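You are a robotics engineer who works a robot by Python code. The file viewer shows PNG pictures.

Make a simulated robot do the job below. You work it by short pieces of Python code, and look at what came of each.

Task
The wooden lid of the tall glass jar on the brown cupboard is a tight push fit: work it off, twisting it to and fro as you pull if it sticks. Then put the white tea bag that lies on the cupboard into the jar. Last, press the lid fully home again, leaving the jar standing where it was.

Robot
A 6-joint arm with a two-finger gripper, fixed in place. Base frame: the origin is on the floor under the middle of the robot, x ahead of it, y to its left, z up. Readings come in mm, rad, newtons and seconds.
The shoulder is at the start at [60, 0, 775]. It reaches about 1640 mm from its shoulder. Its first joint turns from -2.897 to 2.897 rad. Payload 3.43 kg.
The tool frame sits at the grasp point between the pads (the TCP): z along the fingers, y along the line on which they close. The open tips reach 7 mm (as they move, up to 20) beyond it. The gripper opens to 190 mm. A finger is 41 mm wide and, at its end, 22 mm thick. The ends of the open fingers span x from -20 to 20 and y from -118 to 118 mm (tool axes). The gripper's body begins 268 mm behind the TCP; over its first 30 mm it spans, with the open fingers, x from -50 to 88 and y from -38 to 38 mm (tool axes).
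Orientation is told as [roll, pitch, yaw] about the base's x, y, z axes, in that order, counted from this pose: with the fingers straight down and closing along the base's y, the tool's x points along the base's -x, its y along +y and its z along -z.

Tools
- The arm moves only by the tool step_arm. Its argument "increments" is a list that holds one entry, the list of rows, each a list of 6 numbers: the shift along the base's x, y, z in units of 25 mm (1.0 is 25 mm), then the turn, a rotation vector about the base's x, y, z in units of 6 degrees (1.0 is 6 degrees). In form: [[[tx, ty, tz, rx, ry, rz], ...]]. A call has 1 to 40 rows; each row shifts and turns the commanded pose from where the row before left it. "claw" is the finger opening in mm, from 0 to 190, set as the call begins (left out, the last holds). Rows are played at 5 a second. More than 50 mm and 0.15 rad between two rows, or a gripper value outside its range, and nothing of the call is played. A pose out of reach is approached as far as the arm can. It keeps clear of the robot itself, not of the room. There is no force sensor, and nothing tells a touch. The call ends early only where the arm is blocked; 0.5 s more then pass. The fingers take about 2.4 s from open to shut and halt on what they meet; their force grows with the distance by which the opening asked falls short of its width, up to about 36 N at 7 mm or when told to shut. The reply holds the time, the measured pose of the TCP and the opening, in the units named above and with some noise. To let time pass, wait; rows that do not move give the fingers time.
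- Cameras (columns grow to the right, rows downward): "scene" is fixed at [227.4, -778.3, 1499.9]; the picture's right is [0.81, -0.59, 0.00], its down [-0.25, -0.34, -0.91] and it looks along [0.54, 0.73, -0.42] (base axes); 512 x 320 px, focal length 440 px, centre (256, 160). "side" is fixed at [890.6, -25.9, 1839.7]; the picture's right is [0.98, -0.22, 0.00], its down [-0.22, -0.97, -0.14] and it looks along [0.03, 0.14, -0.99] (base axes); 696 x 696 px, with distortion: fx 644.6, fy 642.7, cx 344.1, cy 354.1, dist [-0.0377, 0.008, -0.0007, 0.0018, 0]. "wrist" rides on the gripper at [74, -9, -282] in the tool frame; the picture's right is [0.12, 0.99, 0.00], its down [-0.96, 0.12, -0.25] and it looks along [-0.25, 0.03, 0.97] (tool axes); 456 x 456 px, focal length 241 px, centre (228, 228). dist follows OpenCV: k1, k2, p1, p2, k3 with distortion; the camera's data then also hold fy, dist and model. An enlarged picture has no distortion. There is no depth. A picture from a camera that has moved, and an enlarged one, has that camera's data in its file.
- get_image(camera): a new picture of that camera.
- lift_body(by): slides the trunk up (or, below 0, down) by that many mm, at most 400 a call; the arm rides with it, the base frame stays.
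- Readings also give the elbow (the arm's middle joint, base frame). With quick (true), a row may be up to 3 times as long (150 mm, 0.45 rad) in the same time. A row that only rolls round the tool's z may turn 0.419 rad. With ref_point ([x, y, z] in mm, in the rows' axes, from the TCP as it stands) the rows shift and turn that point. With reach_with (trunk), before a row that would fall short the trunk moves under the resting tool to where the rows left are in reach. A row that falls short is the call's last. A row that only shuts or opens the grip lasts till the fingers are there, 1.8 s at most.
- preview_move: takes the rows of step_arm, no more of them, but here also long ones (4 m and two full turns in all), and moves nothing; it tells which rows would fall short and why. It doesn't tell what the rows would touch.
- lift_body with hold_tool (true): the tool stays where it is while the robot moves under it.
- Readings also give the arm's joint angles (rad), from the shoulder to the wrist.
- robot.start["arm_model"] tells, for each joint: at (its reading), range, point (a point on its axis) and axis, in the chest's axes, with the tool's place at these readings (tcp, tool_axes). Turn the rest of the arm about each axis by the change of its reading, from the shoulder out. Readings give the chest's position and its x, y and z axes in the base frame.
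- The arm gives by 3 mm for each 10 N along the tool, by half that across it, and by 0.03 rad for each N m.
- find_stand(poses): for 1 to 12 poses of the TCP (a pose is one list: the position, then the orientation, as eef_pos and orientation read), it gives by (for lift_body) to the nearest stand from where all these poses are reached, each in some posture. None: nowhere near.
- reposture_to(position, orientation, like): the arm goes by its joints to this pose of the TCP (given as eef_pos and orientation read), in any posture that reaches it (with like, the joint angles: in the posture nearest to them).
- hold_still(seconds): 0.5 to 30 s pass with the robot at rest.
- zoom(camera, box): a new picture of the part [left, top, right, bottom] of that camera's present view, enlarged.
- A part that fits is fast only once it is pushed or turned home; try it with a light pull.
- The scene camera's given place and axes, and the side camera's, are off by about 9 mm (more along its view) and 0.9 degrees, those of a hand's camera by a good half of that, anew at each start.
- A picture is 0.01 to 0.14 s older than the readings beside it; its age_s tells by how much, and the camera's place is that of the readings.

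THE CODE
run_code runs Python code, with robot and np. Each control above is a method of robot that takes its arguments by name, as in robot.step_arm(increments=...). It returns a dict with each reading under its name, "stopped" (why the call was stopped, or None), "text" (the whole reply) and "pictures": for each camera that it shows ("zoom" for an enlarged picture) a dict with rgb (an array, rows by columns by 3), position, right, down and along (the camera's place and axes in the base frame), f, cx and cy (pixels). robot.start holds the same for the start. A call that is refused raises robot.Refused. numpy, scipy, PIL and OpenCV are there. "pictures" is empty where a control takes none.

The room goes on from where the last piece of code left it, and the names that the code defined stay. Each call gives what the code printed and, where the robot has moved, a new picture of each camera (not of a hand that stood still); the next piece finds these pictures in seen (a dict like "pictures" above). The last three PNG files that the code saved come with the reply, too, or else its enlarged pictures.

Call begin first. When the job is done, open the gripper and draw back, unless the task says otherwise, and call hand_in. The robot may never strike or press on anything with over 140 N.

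Request:
begin()

```text
The code runs in /workdir/runs/start0.
clock: 0.0
eef_pos: [747.6, 367.8, 1195.5]
orientation: [-0.002, -0.001, 0.0]
width: 190.0
joint angles: [-0.492, 0.375, 0.0, 0.901, 0.0, 1.866, 0.49]
elbow: [327.2, 143.1, 1417.8]
trunk travel left (down, up): [-150.0, 90.0]
chest position: [0.5, -0.4, 775.4]
chest axes: [[1.0, 0.0, -0.0001], [0.0, 1.0, -0.0002], [0.0001, 0.0002, 1.0]]
at 0 s; pictures: scene, wrist, side
```

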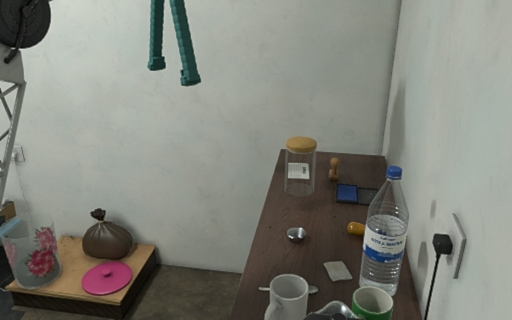

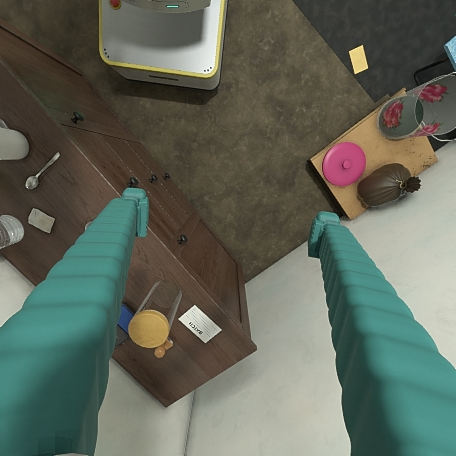

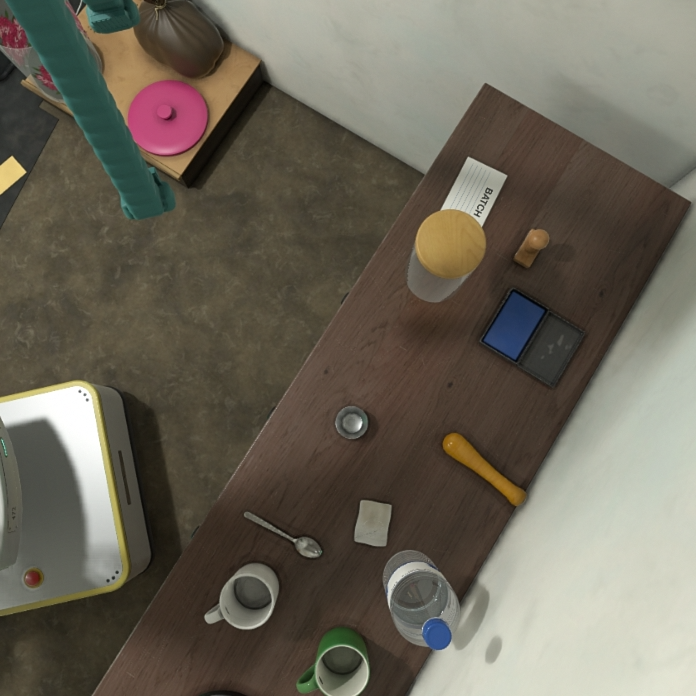

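```python
import json
s=robot.start
for k,v in s.items():
    if k!='pictures': print(k, v)
for c,p in s['pictures'].items():
    print(c,{k:v for k,v in p.items() if k!='rgb'})
z1=robot.zoom(camera='scene',box=[260,120,360,220])
z2=robot.zoom(camera='side',box=[380,170,520,330])
z3=robot.zoom(camera='side',box=[320,470,430,580])
print(z1['text'])
print({k:v for k,v in z1['pictures']['zoom'].items() if k!='rgb'}, z1['pictures']['zoom']['rgb'].shape)
```

```text
stopped None
text clock: 0.0
eef_pos: [747.6, 367.8, 1195.5]
orientation: [-0.002, -0.001, 0.0]
width: 190.0
joint angles: [-0.492, 0.375, 0.0, 0.901, 0.0, 1.866, 0.49]
elbow: [327.2, 143.1, 1417.8]
trunk travel left (down, up): [-150.0, 90.0]
chest position: [0.5, -0.4, 775.4]
chest axes: [[1.0, 0.0, -0.0001], [0.0, 1.0, -0.0002], [0.0001, 0.0002, 1.0]]
clock 0.0
eef_pos [747.6, 367.8, 1195.5]
orientation [-0.002, -0.001, 0.0]
width 190.0
joint angles [-0.492, 0.375, 0.0, 0.901, 0.0, 1.866, 0.49]
elbow [327.2, 143.1, 1417.8]
trunk travel left (down, up) [-150.0, 90.0]
chest position [0.5, -0.4, 775.4]
chest axes [[1.0, 0.0, -0.0001], [0.0, 1.0, -0.0002], [0.0001, 0.0002, 1.0]]
arm_model {'at': [-0.49148, 0.37507, 0.0, 0.90094, -0.00017, 1.86558, 0.49096], 'range': [[-2.86234, 2.86234], [-1.46608, 2.05949], [0.0, 0.0], [0.03491, 2.56563], [-2.86234, 2.86234], [-2.00713, 2.00713], [-3.00197, 3.00197]], 'point': [[60.0, -0.1, -214.3], [59.9, -0.2, 0.1], [128.5, 36.5, 197.6], [327.5, 142.9, 641.1], [453.6, 210.4, 734.3], [747.5, 367.8, 835.6], [747.5, 367.8, 765.6]], 'axis': [[0.0001, 0.0002, -1.0], [-0.4719, 0.8817, 0.0001], [0.0, 0.0, 0.0], [-0.4719, 0.8817, 0.0001], [0.8436, 0.4515, 0.2906], [-0.4719, 0.8817, 0.0], [0.0, 0.0, -1.0]], 'slides': [False, False, False, False, False, False, False], 'tcp': [747.6, 367.8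, 420.6], 'tool_axes': [[-1.0, -0.0005, 0.0], [-0.0005, 1.0, 0.0], [0.0, 0.0, -1.0]]}
scene {'position': array([ 227.4, -778.3, 1499.9]), 'right': array([ 0.8073, -0.5901,  0.    ]), 'down': array([-0.248 , -0.3392, -0.9074]), 'along': array([ 0.5355,  0.7326, -0.4202]), 'f': 439.6, 'cx': 256.0, 'cy': 160.0, 'age_s': 0.06}
wrist {'position': array([ 673.7,  359. , 1478.1]), 'right': array([-1.190e-01,  9.929e-01, -1.000e-04]), 'down': array([0.9621, 0.1153, 0.2471]), 'along': array([ 0.2454,  0.0293, -0.969 ]), 'f': 241.4, 'cx': 228.0, 'cy': 228.0, 'age_s': 0.029}
side {'position': array([ 890.6,  -25.9, 1839.7]), 'right': array([ 0.9755, -0.2199,  0.    ]), 'down': array([-0.2177, -0.9658, -0.1411]), 'along': array([ 0.031 ,  0.1377, -0.99  ]), 'f': 644.6, 'cx': 344.1, 'cy': 354.1, 'fy': 642.7, 'dist': array([-0.0377,  0.008 , -0.0007,  0.0018,  0.    ]), 'model': 'radial', 'age_s': 0.059}
3.20 times; it has an f, cx and cy of its own
{'position': array([ 227.4, -778.3, 1499.9]), 'right': array([ 0.8073, -0.5901,  0.    ]), 'down': array([-0.248 , -0.3392, -0.9074]), 'along': array([ 0.5355,  0.7326, -0.4202]), 'f': 1406.7, 'cx': 83.2, 'cy': 128.0, 'age_s': 0.06} (320, 512, 3)
at 0 s; pictures: 002_zoom.png, 003_zoom.png, 004_zoom.png
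```

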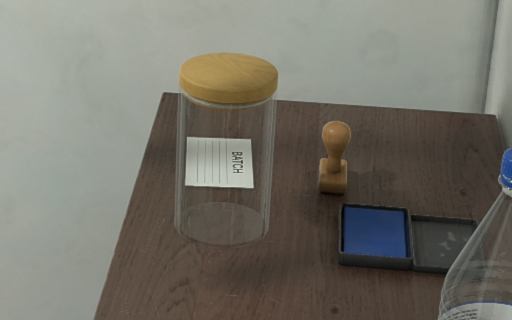

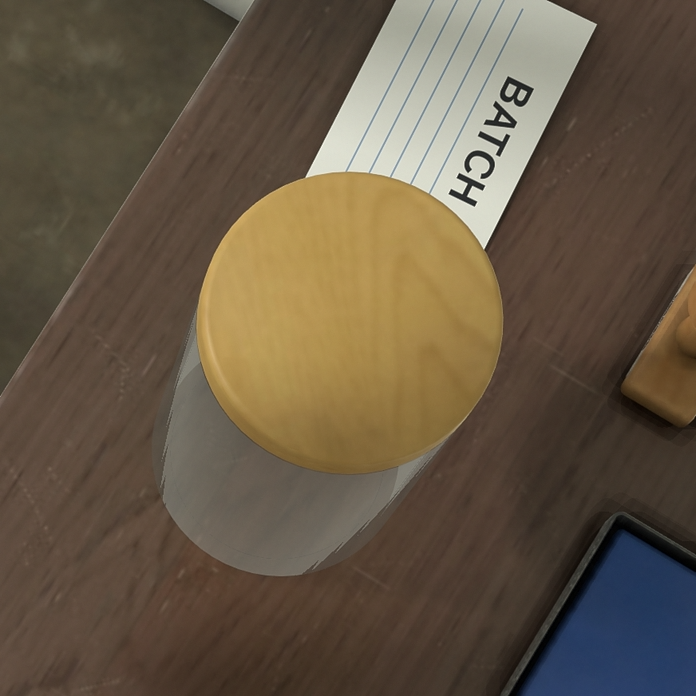

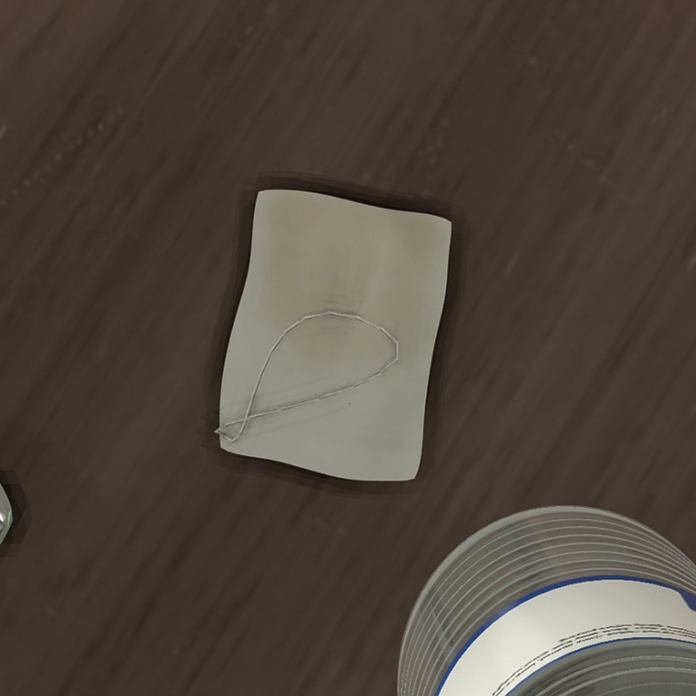

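```python
import cv2
from PIL import Image
from scipy.spatial.transform import Rotation as Rot
from scipy.optimize import least_squares
def ray(p,u,v):
    fx=p['f']; fy=p.get('fy',fx)
    if 'dist' in p and p['dist'] is not None:
        K=np.array([[fx,0,p['cx']],[0,fy,p['cy']],[0,0,1]])
        x,y=cv2.undistortPoints(np.array([[[u,v]]],float),K,np.array(p['dist'],float))[0,0]
    else:
        x=(u-p['cx'])/fx; y=(v-p['cy'])/fy
    d=np.array(p['along'])+x*np.array(p['right'])+y*np.array(p['down'])
    return np.array(p['position'],float), d/np.linalg.norm(d)
def proj(p,X):
    X=np.atleast_2d(X)-np.array(p['position'])
    x=X@np.array(p['right']);y=X@np.array(p['down']);z=X@np.array(p['along'])
    x=x/z;y=y/z
    fx=p['f']; fy=p.get('fy',fx)
    if 'dist' in p and p['dist'] is not None:
        k1,k2,p1,p2,k3=p['dist']; r2=x*x+y*y; g=1+k1*r2+k2*r2*r2+k3*r2**3
        x,y=x*g+2*p1*x*y+p2*(r2+2*x*x), y*g+p1*(r2+2*y*y)+2*p2*x*y
    return np.stack([fx*x+p['cx'],fy*y+p['cy']],-1)
def tri(obs):
    A=np.zeros((3,3));b=np.zeros(3);rs=[]
    for p,u,v in obs:
        o,d=ray(p,u,v);M=np.eye(3)-np.outer(d,d);A+=M;b+=M@o;rs.append((o,M))
    X=np.linalg.solve(A,b)
    return X,[round(float(np.linalg.norm(M@(X-o))),1) for o,M in rs]
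def onz(p,u,v,z):
    o,d=ray(p,u,v);return o+d*(z-o[2])/d[2]
np.set_printoptions(precision=2,suppress=True,linewidth=150)
P0=s['pictures'];Z1=z1['pictures']['zoom'];Z2=z2['pictures']['zoom'];Z3=z3['pictures']['zoom']
print('lid',tri([(Z1,229,73),(Z2,353,318)]))
print('lid3',tri([(Z1,229,73),(Z2,353,318),(P0['wrist'],149,329)]))
print('bag',tri([(P0['scene'],338,270),(P0['side'],373,523),(P0['wrist'],41,220)]))
print('corner',tri([(P0['scene'],281,149),(P0['side'],486,83),(P0['wrist'],257,349)]))
print('corner2',tri([(P0['scene'],385,156),(P0['side'],691,203),(P0['wrist'],167,407)]))
print('cap',tri([(P0['scene'],394,170),(P0['side'],437,635)]))
print('spoon',tri([(P0['scene'],313,289),(P0['side'],309,547),(P0['wrist'],32,183)]))
print('base',tri([(Z1,222,222),(Z2,275,455)]))
```

```text
lid (array([1114.91,  210.86,  950.23]), [15.5, 15.5])
lid3 (array([1108.88,  208.03,  947.76]), [18.5, 14.6, 11.5])
bag (array([ 907.15, -171.22,  778.4 ]), [16.8, 14.3, 14.6])
corner (array([1290.18,  535.38,  765.34]), [22.1, 16.5, 11.4])
corner2 (array([1591.46,  236.58,  759.53]), [21.3, 19.3, 8.9])
cap (array([ 953.16, -264.79, 1084.14]), [11.6, 11.6])
spoon (array([ 800.99, -186.23,  783.07]), [21.4, 15.5, 15.9])
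base (array([1113.34,  210.58,  778.8 ]), [16.4, 16.4])
at 0 s; pictures: none, as the robot has not moved
```

```python
R0=np.diag([-1.,1,-1])
def Rof(o): return Rot.from_euler('xyz',o).as_matrix()@R0
def oof(R): return Rot.from_matrix(R@R0).as_euler('xyz')
st={'pos':np.array(s['eef_pos']),'R':Rof([0,0,0]),'last':s}
def rows_to(pos,R,step=25,astep=0.1,p0=None,Rs=None):
    p0=st['pos'] if p0 is None else p0; Rs=st['R'] if Rs is None else Rs
    d=np.array(pos,float)-p0; rv=Rot.from_matrix(R@Rs.T).as_rotvec()
    n=int(max(1,np.ceil(np.linalg.norm(d)/step),np.ceil(np.linalg.norm(rv)/astep)))
    return [list(d/n/25)+list(np.degrees(rv)/n/6)]*n
def play(rows,claw=None,quiet=False,**kw):
    r=None
    for i in range(0,len(rows),40):
        ch=[[float(x) for x in q] for q in rows[i:i+40]]
        k=dict(kw)
        if claw is not None: k['claw']=claw
        r=robot.step_arm(increments=[ch],**k)
        for q in ch:
            st['pos']=st['pos']+np.array(q[:3])*25
            st['R']=Rot.from_rotvec(np.radians(np.array(q[3:])*6)).as_matrix()@st['R']
        st['last']=r
        if r['stopped']:
            print('STOPPED',r['text']); break
    if not quiet: print('t',r['clock'],'pos',r['eef_pos'],'cmd',st['pos'],'ori',r['orientation'],'w',r['width'])
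    return r
def go(pos,o=None,step=25,astep=0.1,claw=None,quiet=False):
    R=st['R'] if o is None else Rof(o)
    return play(rows_to(pos,R,step,astep),claw=claw,quiet=quiet)
views=[]
def grab(cam,box=None):
    r=robot.get_image(camera=cam) if box is None else robot.zoom(camera=cam,box=[int(b) for b in box])
    p=list(r['pictures'].values())[0]
    return p
def rec():
    r=st['last']
    v={'pos':np.array(r['eef_pos']),'o':np.array(r['orientation']),'w':r['width']}
    for c in ['wrist','side','scene']: v[c]=grab(c)
    views.append(v); return v
r=go([1080,200,1150],[0,0,0])
print(r['text']); print(r['pictures'].keys())
v=rec()
```

```text
t 2.4 pos [911.9, 284.2, 1171.8] cmd [1080.  200. 1150.] ori [0.002, -0.006, 0.0] w 190.0
clock: 2.4
eef_pos: [911.9, 284.2, 1171.8]
orientation: [0.002, -0.006, 0.0]
width: 190.0
joint angles: [-0.321, 0.632, 0.0, 0.483, 0.0, 2.021, 0.319]
elbow: [496.1, 141.0, 1316.1]
out of reach, approached as far as the arm can: row 9 (row 9: joint 5 at its end (1 is at the shoulder); short by 25.0 mm and 0.017 rad)
joints allow a turn about the tool's z of: [2.618, -3.316]
trunk travel left (down, up): [-150.0, 90.0]
chest position: [0.5, -0.4, 775.4]
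chest axes: [[1.0, 0.0, -0.0001], [0.0, 1.0, -0.0002], [0.0001, 0.0002, 1.0]]
dict_keys([])
at 2 s; pictures: scene, wrist, side
```

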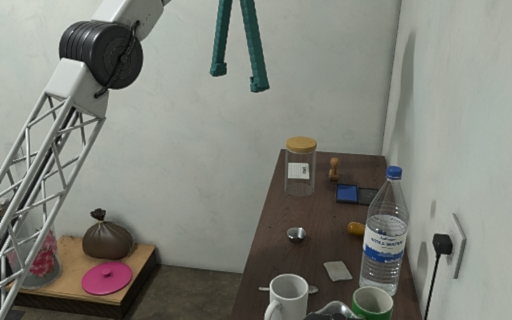

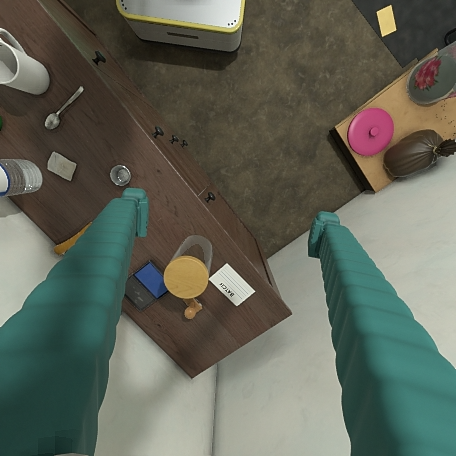

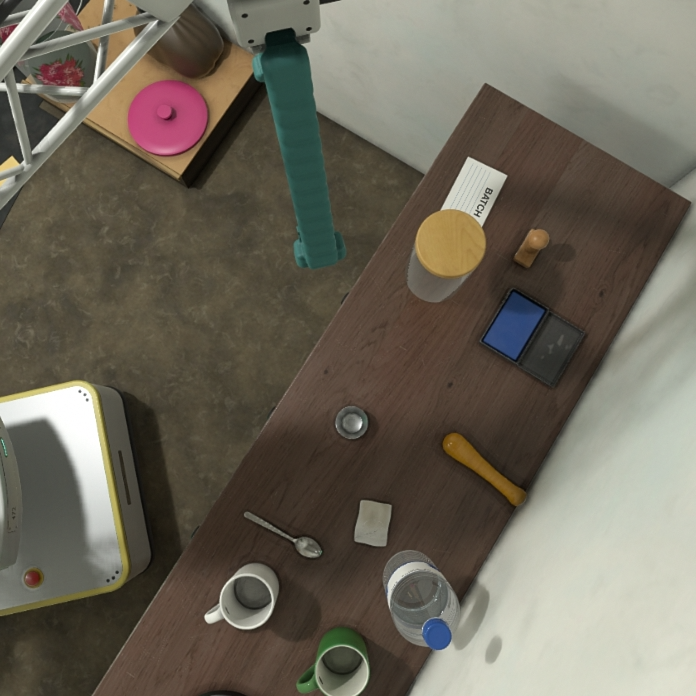

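```python
def sync():
    r=st['last']; st['pos']=np.array(r['eef_pos']); st['R']=Rof(r['orientation'])
sync()
for z in [935,950,970,990,1010,1050]:
    for pit in [0,-0.15,-0.3]:
        r=robot.find_stand(poses=[[1112,210,z,0,pit,0.19]])
        print(z,pit,r['text'].replace('\n',' | '))
```

```text
935 0 by: None
935 -0.15 by: 0.0
935 -0.3 by: 0.0
950 0 by: None
950 -0.15 by: None
950 -0.3 by: 0.0
970 0 by: None
970 -0.15 by: None
970 -0.3 by: 0.0
990 0 by: None
990 -0.15 by: None
990 -0.3 by: 0.0
1010 0 by: None
1010 -0.15 by: None
1010 -0.3 by: 0.0
1050 0 by: None
1050 -0.15 by: None
1050 -0.3 by: None
at 2 s; pictures: scene, wrist, side
```

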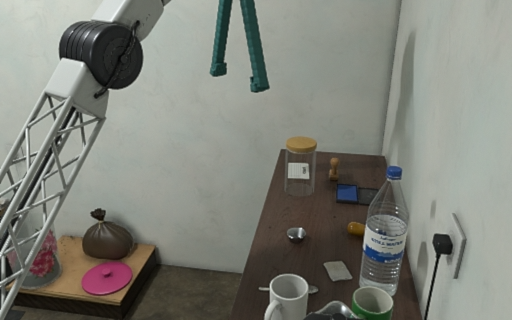

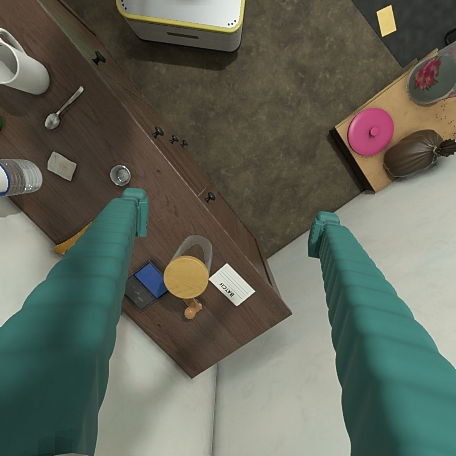

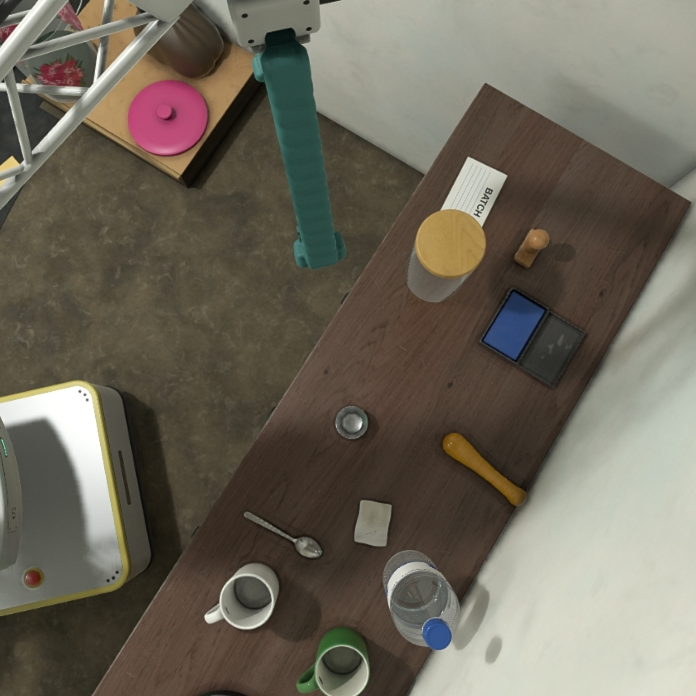

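```python
am=s['arm_model']
def fk(q,lift=0):
    Rm=np.eye(3);t=np.zeros(3);pts=[]
    for i in range(7):
        a=np.array(am['axis'][i]);p=np.array(am['point'][i])
        pts.append(Rm@p+t+[0.5,-0.4,775.4+lift])
        if np.linalg.norm(a)<0.5: continue
        Ri=Rot.from_rotvec(a/np.linalg.norm(a)*(q[i]-am['at'][i])).as_matrix()
        t=t+Rm@(p-Ri@p);Rm=Rm@Ri
    return Rm@np.array(am['tcp'])+t+[0.5,-0.4,775.4+lift], Rm@np.array(am['tool_axes']).T, np.array(pts)
print(fk(st['last']['joint angles'])[:2])
idx=[0,1,3,4,5,6]
def ik(pos,R,lift=0,q0=None):
    q0=np.array(st['last']['joint angles'] if q0 is None else q0,float)
    def f(x):
        q=np.zeros(7);q[idx]=x;p,Rr,_=fk(q,lift)
        return np.r_[p-pos,300*Rot.from_matrix(Rr@R.T).as_rotvec()]
    lo=np.array(am['range'])[idx,0];hi=np.array(am['range'])[idx,1]
    so=least_squares(f,np.clip(q0[idx],lo+1e-3,hi-1e-3),bounds=(lo,hi))
    q=np.zeros(7);q[idx]=so.x
    return q,np.linalg.norm(so.fun)
for lift in [0,90]:
  for z in [935,970,1010]:
    for pit in [0,-0.15,-0.3,-0.6]:
        q,e=ik(np.array([1112,210,z]),Rof([0,pit,0.19]),lift); print(lift,z,pit,q,round(e,1))
```

```text
(array([ 912.43,  282.67, 1171.69]), array([[-1.  , -0.  ,  0.01],
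       [-0.  ,  1.  ,  0.  ],
       [-0.01,  0.  , -1.  ]]))
0 935 0 [-0.2   0.92  0.    0.38 -0.    1.84  0.01] 0.0
0 935 -0.15 [-0.2   0.72  0.    0.82 -0.    1.46  0.01] 0.0
0 935 -0.3 [-0.2   0.59  0.    1.08 -0.    1.17  0.01] 0.0
0 935 -0.6 [-0.2   0.43  0.    1.47 -0.01  0.64  0.02] 0.0
0 970 0 [-0.2   0.98  0.    0.16 -0.    1.98  0.01] 6.2
0 970 -0.15 [-0.2   0.73  0.    0.72 -0.    1.54  0.01] 0.0
0 970 -0.3 [-0.2   0.6   0.    1.01 -0.    1.24  0.01] 0.0
0 970 -0.6 [-0.2   0.42  0.    1.42 -0.01  0.7   0.01] 0.0
0 1010 0 [-0.2   0.95  0.    0.16 -0.    1.98  0.01] 19.2
0 1010 -0.15 [-0.2   0.76  0.    0.57 -0.    1.66  0.01] 0.0
0 1010 -0.3 [-0.2   0.6   0.    0.91 -0.    1.32  0.01] 0.0
0 1010 -0.6 [-0.2   0.41  0.    1.36 -0.01  0.78  0.01] 0.0
90 935 0 [-0.2   0.84  0.    0.72 -0.    1.57  0.01] 0.0
90 935 -0.15 [-0.2   0.71  0.    1.01 -0.    1.28  0.01] 0.0
90 935 -0.3 [-0.2   0.61  0.    1.23 -0.    1.01  0.01] 0.0
90 935 -0.6 [-0.2   0.47  0.    1.59 -0.01  0.48  0.02] 0.0
90 970 0 [-0.2   0.86  0.    0.63 -0.    1.66  0.01] 0.0
90 970 -0.15 [-0.2   0.71  0.    0.94 -0.    1.34  0.01] 0.0
90 970 -0.3 [-0.2   0.6   0.    1.17 -0.    1.07  0.01] 0.0
90 970 -0.6 [-0.2   0.45  0.    1.55 -0.01  0.54  0.02] 0.0
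90 1010 0 [-0.2   0.89  0.    0.47 -0.    1.78  0.01] 0.0
90 1010 -0.15 [-0.2   0.71  0.    0.85 -0.    1.43  0.01] 0.0
90 1010 -0.3 [-0.2   0.59  0.    1.11 -0.    1.14  0.01] 0.0
90 1010 -0.6 [-0.2   0.44  0.    1.49 -0.01  0.61  0.02] 0.0
at 2 s; pictures: none, as the robot has not moved
```

```python
r=robot.lift_body(by=90); st['last']=r; print(r['text']); sync()
for tgt in ([1112,210,1030],[1112,210,1000],[1112,210,935]):
    rows=rows_to([950,250,1080],Rof([0,0,0.19]),step=40)+rows_to(tgt,Rof([0,0,0.19]),step=40,p0=np.array([950,250,1080.]),Rs=Rof([0,0,0.19]))
    r=robot.preview_move(increments=[[[float(x) for x in q] for q in rows]]); print(tgt,r['text'])
```

```text
clock: 4.0
eef_pos: [911.7, 282.2, 1260.9]
orientation: [0.003, -0.009, -0.001]
width: 190.0
joint angles: [-0.321, 0.627, 0.0, 0.494, -0.002, 2.012, 0.319]
elbow: [489.9, 143.8, 1408.8]
trunk travel left (down, up): [-240.0, 0.0]
chest position: [0.1, -0.0, 864.2]
chest axes: [[1.0, 0.0, -0.0001], [0.0, 1.0, -0.0002], [0.0001, 0.0002, 1.0]]
[1112, 210, 1030] every row is in reach
[1112, 210, 1000] every row is in reach
[1112, 210, 935] every row is in reach
at 4 s; pictures: scene, wrist, side
```

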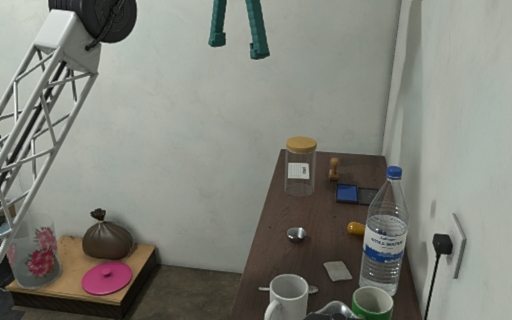

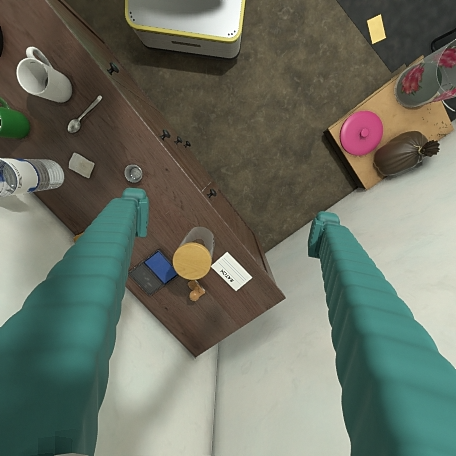

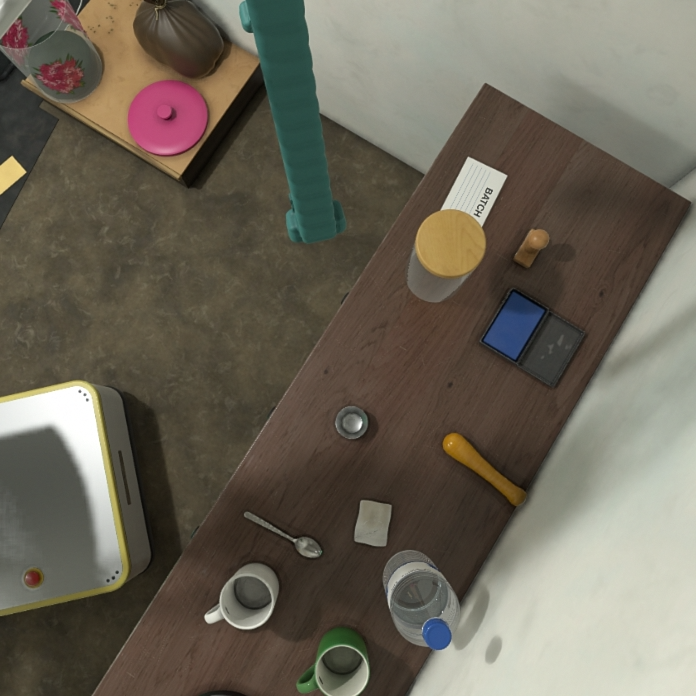

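```python
def zoom_at(cam,p,X,half):
    u,v=proj(p,X)[0]; H,W=p['rgb'].shape[:2]
    l=int(np.clip(round(u-half),0,W-2*half)); t=int(np.clip(round(v-half),0,H-2*half))
    return grab(cam,[l,t,l+2*half,t+2*half])
def rec2(tg=([1160,290,775],[1112,210,950]),half=(57,57)):
    r=robot.hold_still(seconds=0.5); st['last']=r
    v={'pos':np.array(r['eef_pos']),'o':np.array(r['orientation']),'w':r['width'],'q':r['joint angles']}
    v['wrist']=grab('wrist'); v['side']=grab('side'); v['scene']=grab('scene')
    v['z']=[zoom_at('wrist',v['wrist'],np.array(X,float),h) for X,h in zip(tg,half)]
    views.append(v); print(len(views)-1,v['pos'],v['o']); return v
views=[]
go([930,250,1060],[0,0,0.19]); rec2()
go([1030,330,1030],[0,0,0.19]); rec2()
go([1112,210,1020],[0,0,0.19]); rec2()
def montage(ims,name,cols=3):
    h=max(i.shape[0] for i in ims);w=max(i.shape[1] for i in ims);rows=-(-len(ims)//cols)
    M=np.zeros((rows*h,cols*w,3),np.uint8)
    for k,i in enumerate(ims): M[(k//cols)*h:(k//cols)*h+i.shape[0],(k%cols)*w:(k%cols)*w+i.shape[1]]=i
    Image.fromarray(M).save(name)
montage([v['z'][0]['rgb'] for v in views]+[v['z'][1]['rgb'] for v in views],'m.png')
```

```text
t 6.3 pos [930.2, 248.4, 1060.6] cmd [ 930.  250. 1060.] ori [0.001, 0.0, 0.192] w 190.0
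0 [ 930.5  248.6 1060.4] [ 0.   -0.    0.19]
t 8.5 pos [1027.8, 331.6, 1030.3] cmd [1030.  330. 1030.] ori [-0.001, 0.0, 0.192] w 190.0
1 [1027.7  331.4 1030.2] [ 0.   -0.    0.19]
t 10.7 pos [1112.1, 211.5, 1019.1] cmd [1112.  210. 1020.] ori [0.005, -0.003, 0.193] w 190.0
2 [1112.1  211.7 1018.9] [0.   0.   0.19]
at 11 s; pictures: scene, wrist, side, m.png
```

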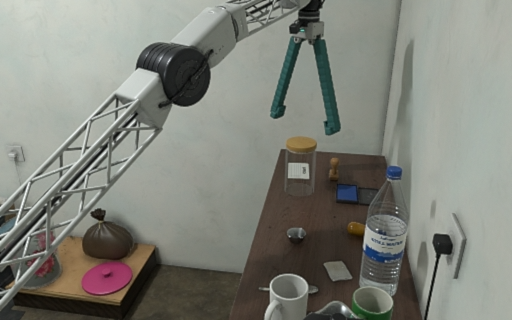

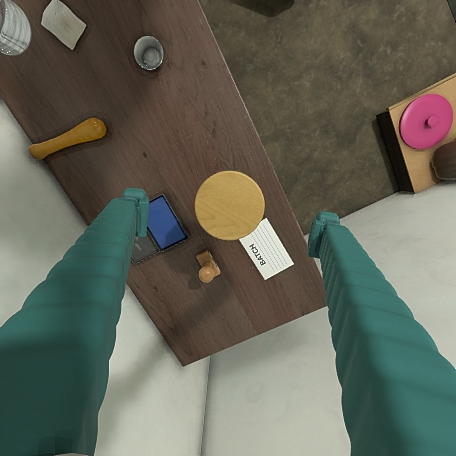

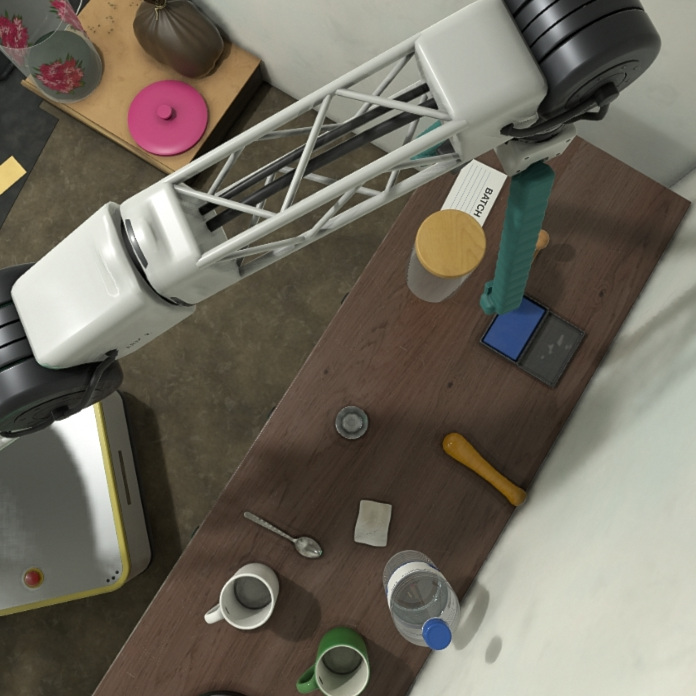

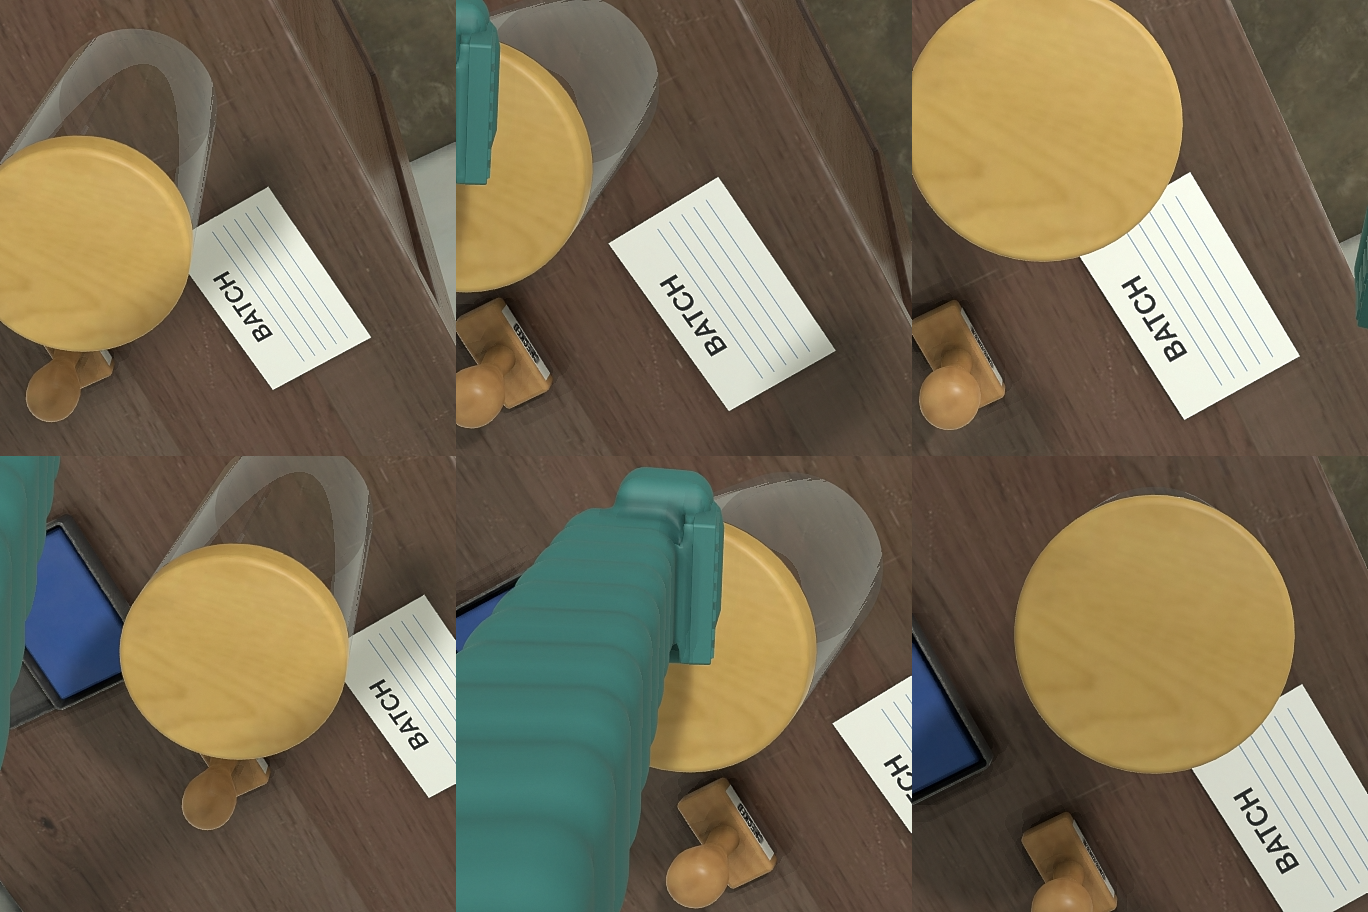

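```python
go([1112,210,1020],[0,0,1.6],astep=0.14); rec2()
go([1090,190,1030],[0,0,2.6],astep=0.14); rec2()
go([1090,190,1030],[0,0,0.5],astep=0.14)
go([1112,210,1020],[0,0,-1.3],astep=0.14); rec2()
go([1000,100,1030],[0,0,-0.6],astep=0.14); rec2()
go([900,0,1030],[0,0,0.],astep=0.14); rec2(tg=([1160,290,775],[1112,210,950],[907,-171,778]),half=(57,57,57))
montage([v['z'][0]['rgb'] for v in views[3:]]+[v['z'][1]['rgb'] for v in views[3:]]+[views[-1]['z'][2]['rgb']],'m.png',cols=4)
```

```text
t 13.9 pos [1110.5, 210.0, 1021.1] cmd [1112.  210. 1020.] ori [0.003, 0.0, 1.601] w 190.0
3 [1110.7  210.1 1020.9] [ 0.  -0.   1.6]
t 16.5 pos [1089.1, 191.6, 1028.9] cmd [1090.  190. 1030.] ori [0.002, -0.001, 2.597] w 190.0
4 [1089.2  191.6 1028.6] [ 0.  -0.   2.6]
t 20.5 pos [1089.4, 191.1, 1029.2] cmd [1090.  190. 1030.] ori [-0.002, 0.0, 0.498] w 190.0
t 23.7 pos [1112.4, 210.0, 1018.8] cmd [1112.  210. 1020.] ori [0.0, -0.002, -1.297] w 190.0
5 [1112.4  209.9 1018.8] [ 0.   -0.   -1.29]
t 26.1 pos [997.8, 98.2, 1028.7] cmd [1000.  100. 1030.] ori [0.006, 0.002, -0.595] w 190.0
6 [ 998.1   98.5 1028.9] [ 0.   0.  -0.6]
t 28.3 pos [900.0, -0.3, 1028.8] cmd [ 900.    0. 1030.] ori [0.007, -0.003, 0.006] w 190.0
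7 [ 900.1   -0.4 1028.6] [0. 0. 0.]
at 29 s; pictures: scene, wrist, side, m.png
```

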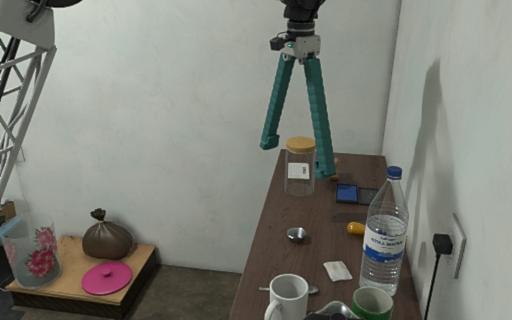

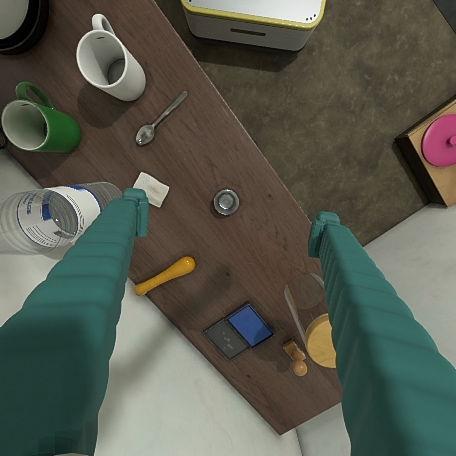

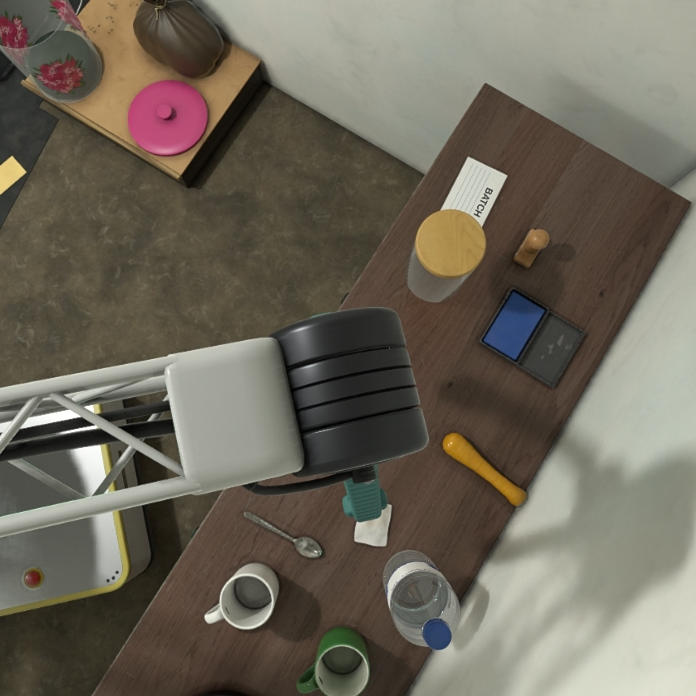

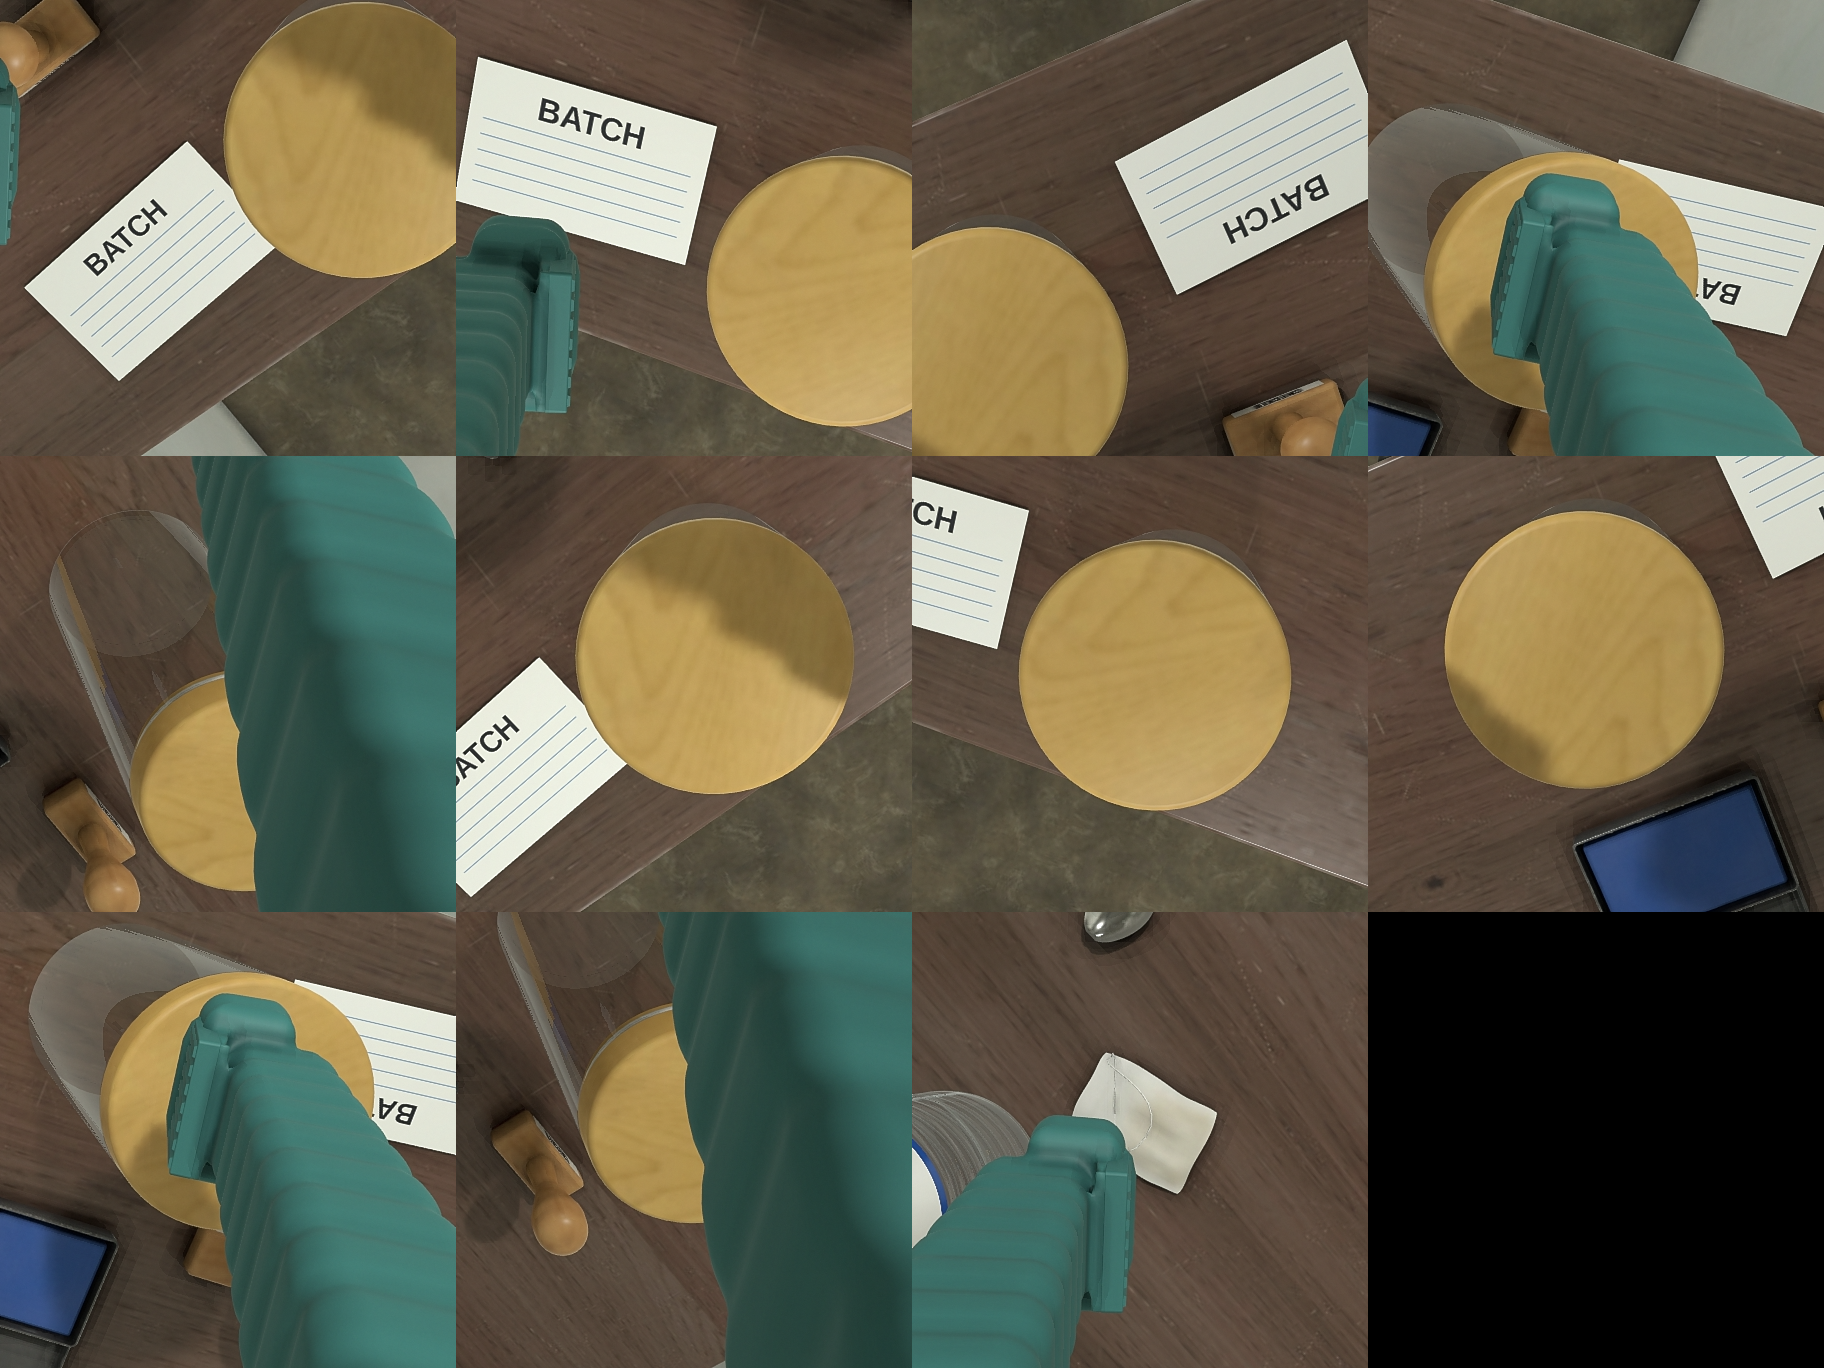

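```python
obs={ 'TL':[(0,273,389),(1,273,411),(2,272,420),(3,24,287),(4,22,57),(6,419,336)],
 'BL':[(0,371,337),(1,379,351),(2,387,356),(3,119,381),(5,435,40)],
 'BR':[(0,268,187),(1,262,177),(2,278,172),(4,229,265),(5,203,161),(6,251,160)],
 'TR':[(1,153,243),(3,187,141),(4,261,126),(5,265,294)]}
def camR(p): return np.array([p['right'],p['down'],p['along']]).T
def corr(p,c):
    Rc=camR(p); q=dict(p); Rn=Rc@Rot.from_rotvec(c[3:6]).as_matrix()
    q['position']=np.array(p['position'])+Rc@c[:3]; q['right'],q['down'],q['along']=Rn.T; return q
def lidmask(rgb):
    h=cv2.cvtColor(rgb,cv2.COLOR_RGB2HSV)
    m=((h[...,0]>=16)&(h[...,0]<=28)&(h[...,1]>105)&(h[...,2]>85)).astype(np.uint8)
    m=cv2.morphologyEx(m,cv2.MORPH_OPEN,np.ones((3,3)))
    cs,_=cv2.findContours(m,cv2.RETR_EXTERNAL,cv2.CHAIN_APPROX_NONE)
    return max(cs,key=cv2.contourArea)[:,0,:].astype(float)
def lidpts(p):
    c=lidmask(p['rgb'])
    # keep points not next to finger or border
    h=cv2.cvtColor(p['rgb'],cv2.COLOR_RGB2HSV); teal=((h[...,0]>70)&(h[...,0]<100)&(h[...,1]>60)).astype(np.uint8)
    teal=cv2.dilate(teal,np.ones((9,9))); H,W=teal.shape
    k=[(teal[int(y),int(x)]==0 and 2<x<W-3 and 2<y<H-3) for x,y in c]
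    return c[k]+0.5
lp={i:lidpts(views[i]['z'][1])[::6] for i in range(8)}
def sil_res(p,pts,cx,cy,z1,z0,r):
    # distance of ray to cylinder between z0..z1 minus r
    d=np.array(p['along'])+np.outer((pts[:,0]-p['cx'])/p['f'],p['right'])+np.outer((pts[:,1]-p['cy'])/p['f'],p['down'])
    o=np.array(p['position']); a=o[:2]+d[:,:2]*((z1-o[2])/d[:,2:3])-[cx,cy]; b=o[:2]+d[:,:2]*((z0-o[2])/d[:,2:3])-[cx,cy]
    ab=b-a; t=np.clip(-(a*ab).sum(1)/((ab*ab).sum(1)+1e-9),0,1)
    return np.linalg.norm(a+ab*t[:,None],axis=1)-r
names=list(obs)
def res(x):
    c=x[:6]; zt=x[6]; cx,cy,z1,z0,r=x[7:12]; out=[]; pv=x[20:].reshape(8,6)
    def cam(i,k): return corr(corr(views[i]['z'][k],c),pv[i])
    for j,n in enumerate(names):
        X=np.r_[x[12+2*j:14+2*j],zt]
        for i,u,v in obs[n]: out+=list((proj(cam(i,0),X)[0]-[u+.5,v+.5])/1.0)
    for i in lp: out+=list(sil_res(cam(i,1),lp[i],cx,cy,z1,z0,r)/0.8)
    out+=list(c[:3]/5)+list(c[3:]/0.009)+list((pv/[.3,.3,.3,.001,.001,.001]).ravel())
    return np.array(out)
x0=np.r_[np.zeros(6),775,1112,210,950,935,50,np.array([onz(views[obs[n][0][0]]['z'][0],*obs[n][0][1:],775)[:2] for n in names]).ravel(),np.zeros(48)]
so=least_squares(res,x0,loss='soft_l1',x_scale='jac'); x=so.x
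print('cam',x[:3],x[3:6]*1000,'table',x[6],'lid',x[7:12]); print(x[12:20]); print(so.fun[:42]); print(np.std(so.fun[42:-54]))
cov=np.linalg.inv(so.jac.T@so.jac); print(np.sqrt(np.diag(cov))[:12]); print(x[20:].reshape(8,6)*[1,1,1,1e3,1e3,1e3])
CW=x[:6].copy()
```

```text
cam [-1.03 10.88  1.11] [-1.77 -4.29 -5.22] table 792.0213803818997 lid [1104.12  209.3   968.34  952.63   48.72]
[1269.4   350.75 1211.65  398.82 1130.68  302.59 1188.47  254.03]
[ 0.31  1.88  0.23 -0.2   0.19  0.27 -0.22  0.97  0.85  0.13 -2.13  0.22 -0.16  1.12  0.26 -0.79 -0.06  0.21 -0.6  -0.37 -0.66 -0.43  0.38  0.52
  0.41 -0.43 -0.33  0.17 -0.28 -0.05  0.11  0.07 -0.97 -0.14 -0.35  0.11 -0.33  0.26  0.18  0.85  0.19  0.23]
5.7879604691049416
[0.41 1.42 5.17 0.   0.   0.   5.82 0.28 0.25 5.48 5.45 0.18]
[[-0.82  0.27  0.32  0.02 -1.21  0.52]
 [ 0.12 -0.1  -0.02  1.04  0.7  -0.18]
 [-0.05 -0.18  0.02  0.44 -0.27  0.06]
 [ 0.02  0.08 -0.08 -0.52 -0.35 -0.04]
 [ 0.05 -0.08  0.04  0.    0.67  0.11]
 [-0.34  0.06 -0.18 -0.17 -2.77 -0.32]
 [ 0.96 -0.01  0.16  0.43  0.28 -0.01]
 [ 0.1   0.01 -0.21 -2.85  1.62 -0.15]]
at 29 s; pictures: none, as the robot has not moved
```

```python
TG=([1200,326,785],[1106,209,960])
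go([1030,230,1050],[0,-0.5,0.19]); rec2(tg=TG)
go([1020,230,1010],[0,-1.0,0.19]); rec2(tg=TG)
go([1030,230,1060],[0,-0.5,0.19])
go([1060,260,1060],[-0.5,-0.2,0.19]); rec2(tg=TG)
go([1060,190,1060],[0.5,-0.2,0.19]); rec2(tg=TG)
montage([v['z'][0]['rgb'] for v in views[8:]]+[v['z'][1]['rgb'] for v in views[8:]],'m.png',cols=4)
```

```text
t 31.5 pos [1027.0, 230.8, 1048.4] cmd [1030.  230. 1050.] ori [-0.004, -0.5, 0.189] w 190.0
8 [1027.   230.6 1048.5] [ 0.   -0.5   0.19]
t 33.9 pos [1020.3, 230.2, 1016.2] cmd [1020.  230. 1010.] ori [0.001, -0.902, 0.198] w 190.0
9 [1020.4  230.4 1016. ] [ 0.  -0.9  0.2]
t 36.5 pos [1030.7, 230.4, 1066.9] cmd [1030.  230. 1060.] ori [0.0, -0.398, 0.194] w 190.0
t 38.4 pos [1060.0, 258.3, 1067.2] cmd [1060.  260. 1060.] ori [-0.486, -0.112, 0.144] w 190.0
10 [1060.2  258.7 1067.1] [-0.49 -0.11  0.15]
t 41.3 pos [1059.4, 187.8, 1066.3] cmd [1060.  190. 1060.] ori [0.498, -0.113, 0.241] w 190.0
11 [1059.6  187.5 1066.1] [ 0.49 -0.11  0.24]
at 42 s; pictures: scene, wrist, side, m.png
```

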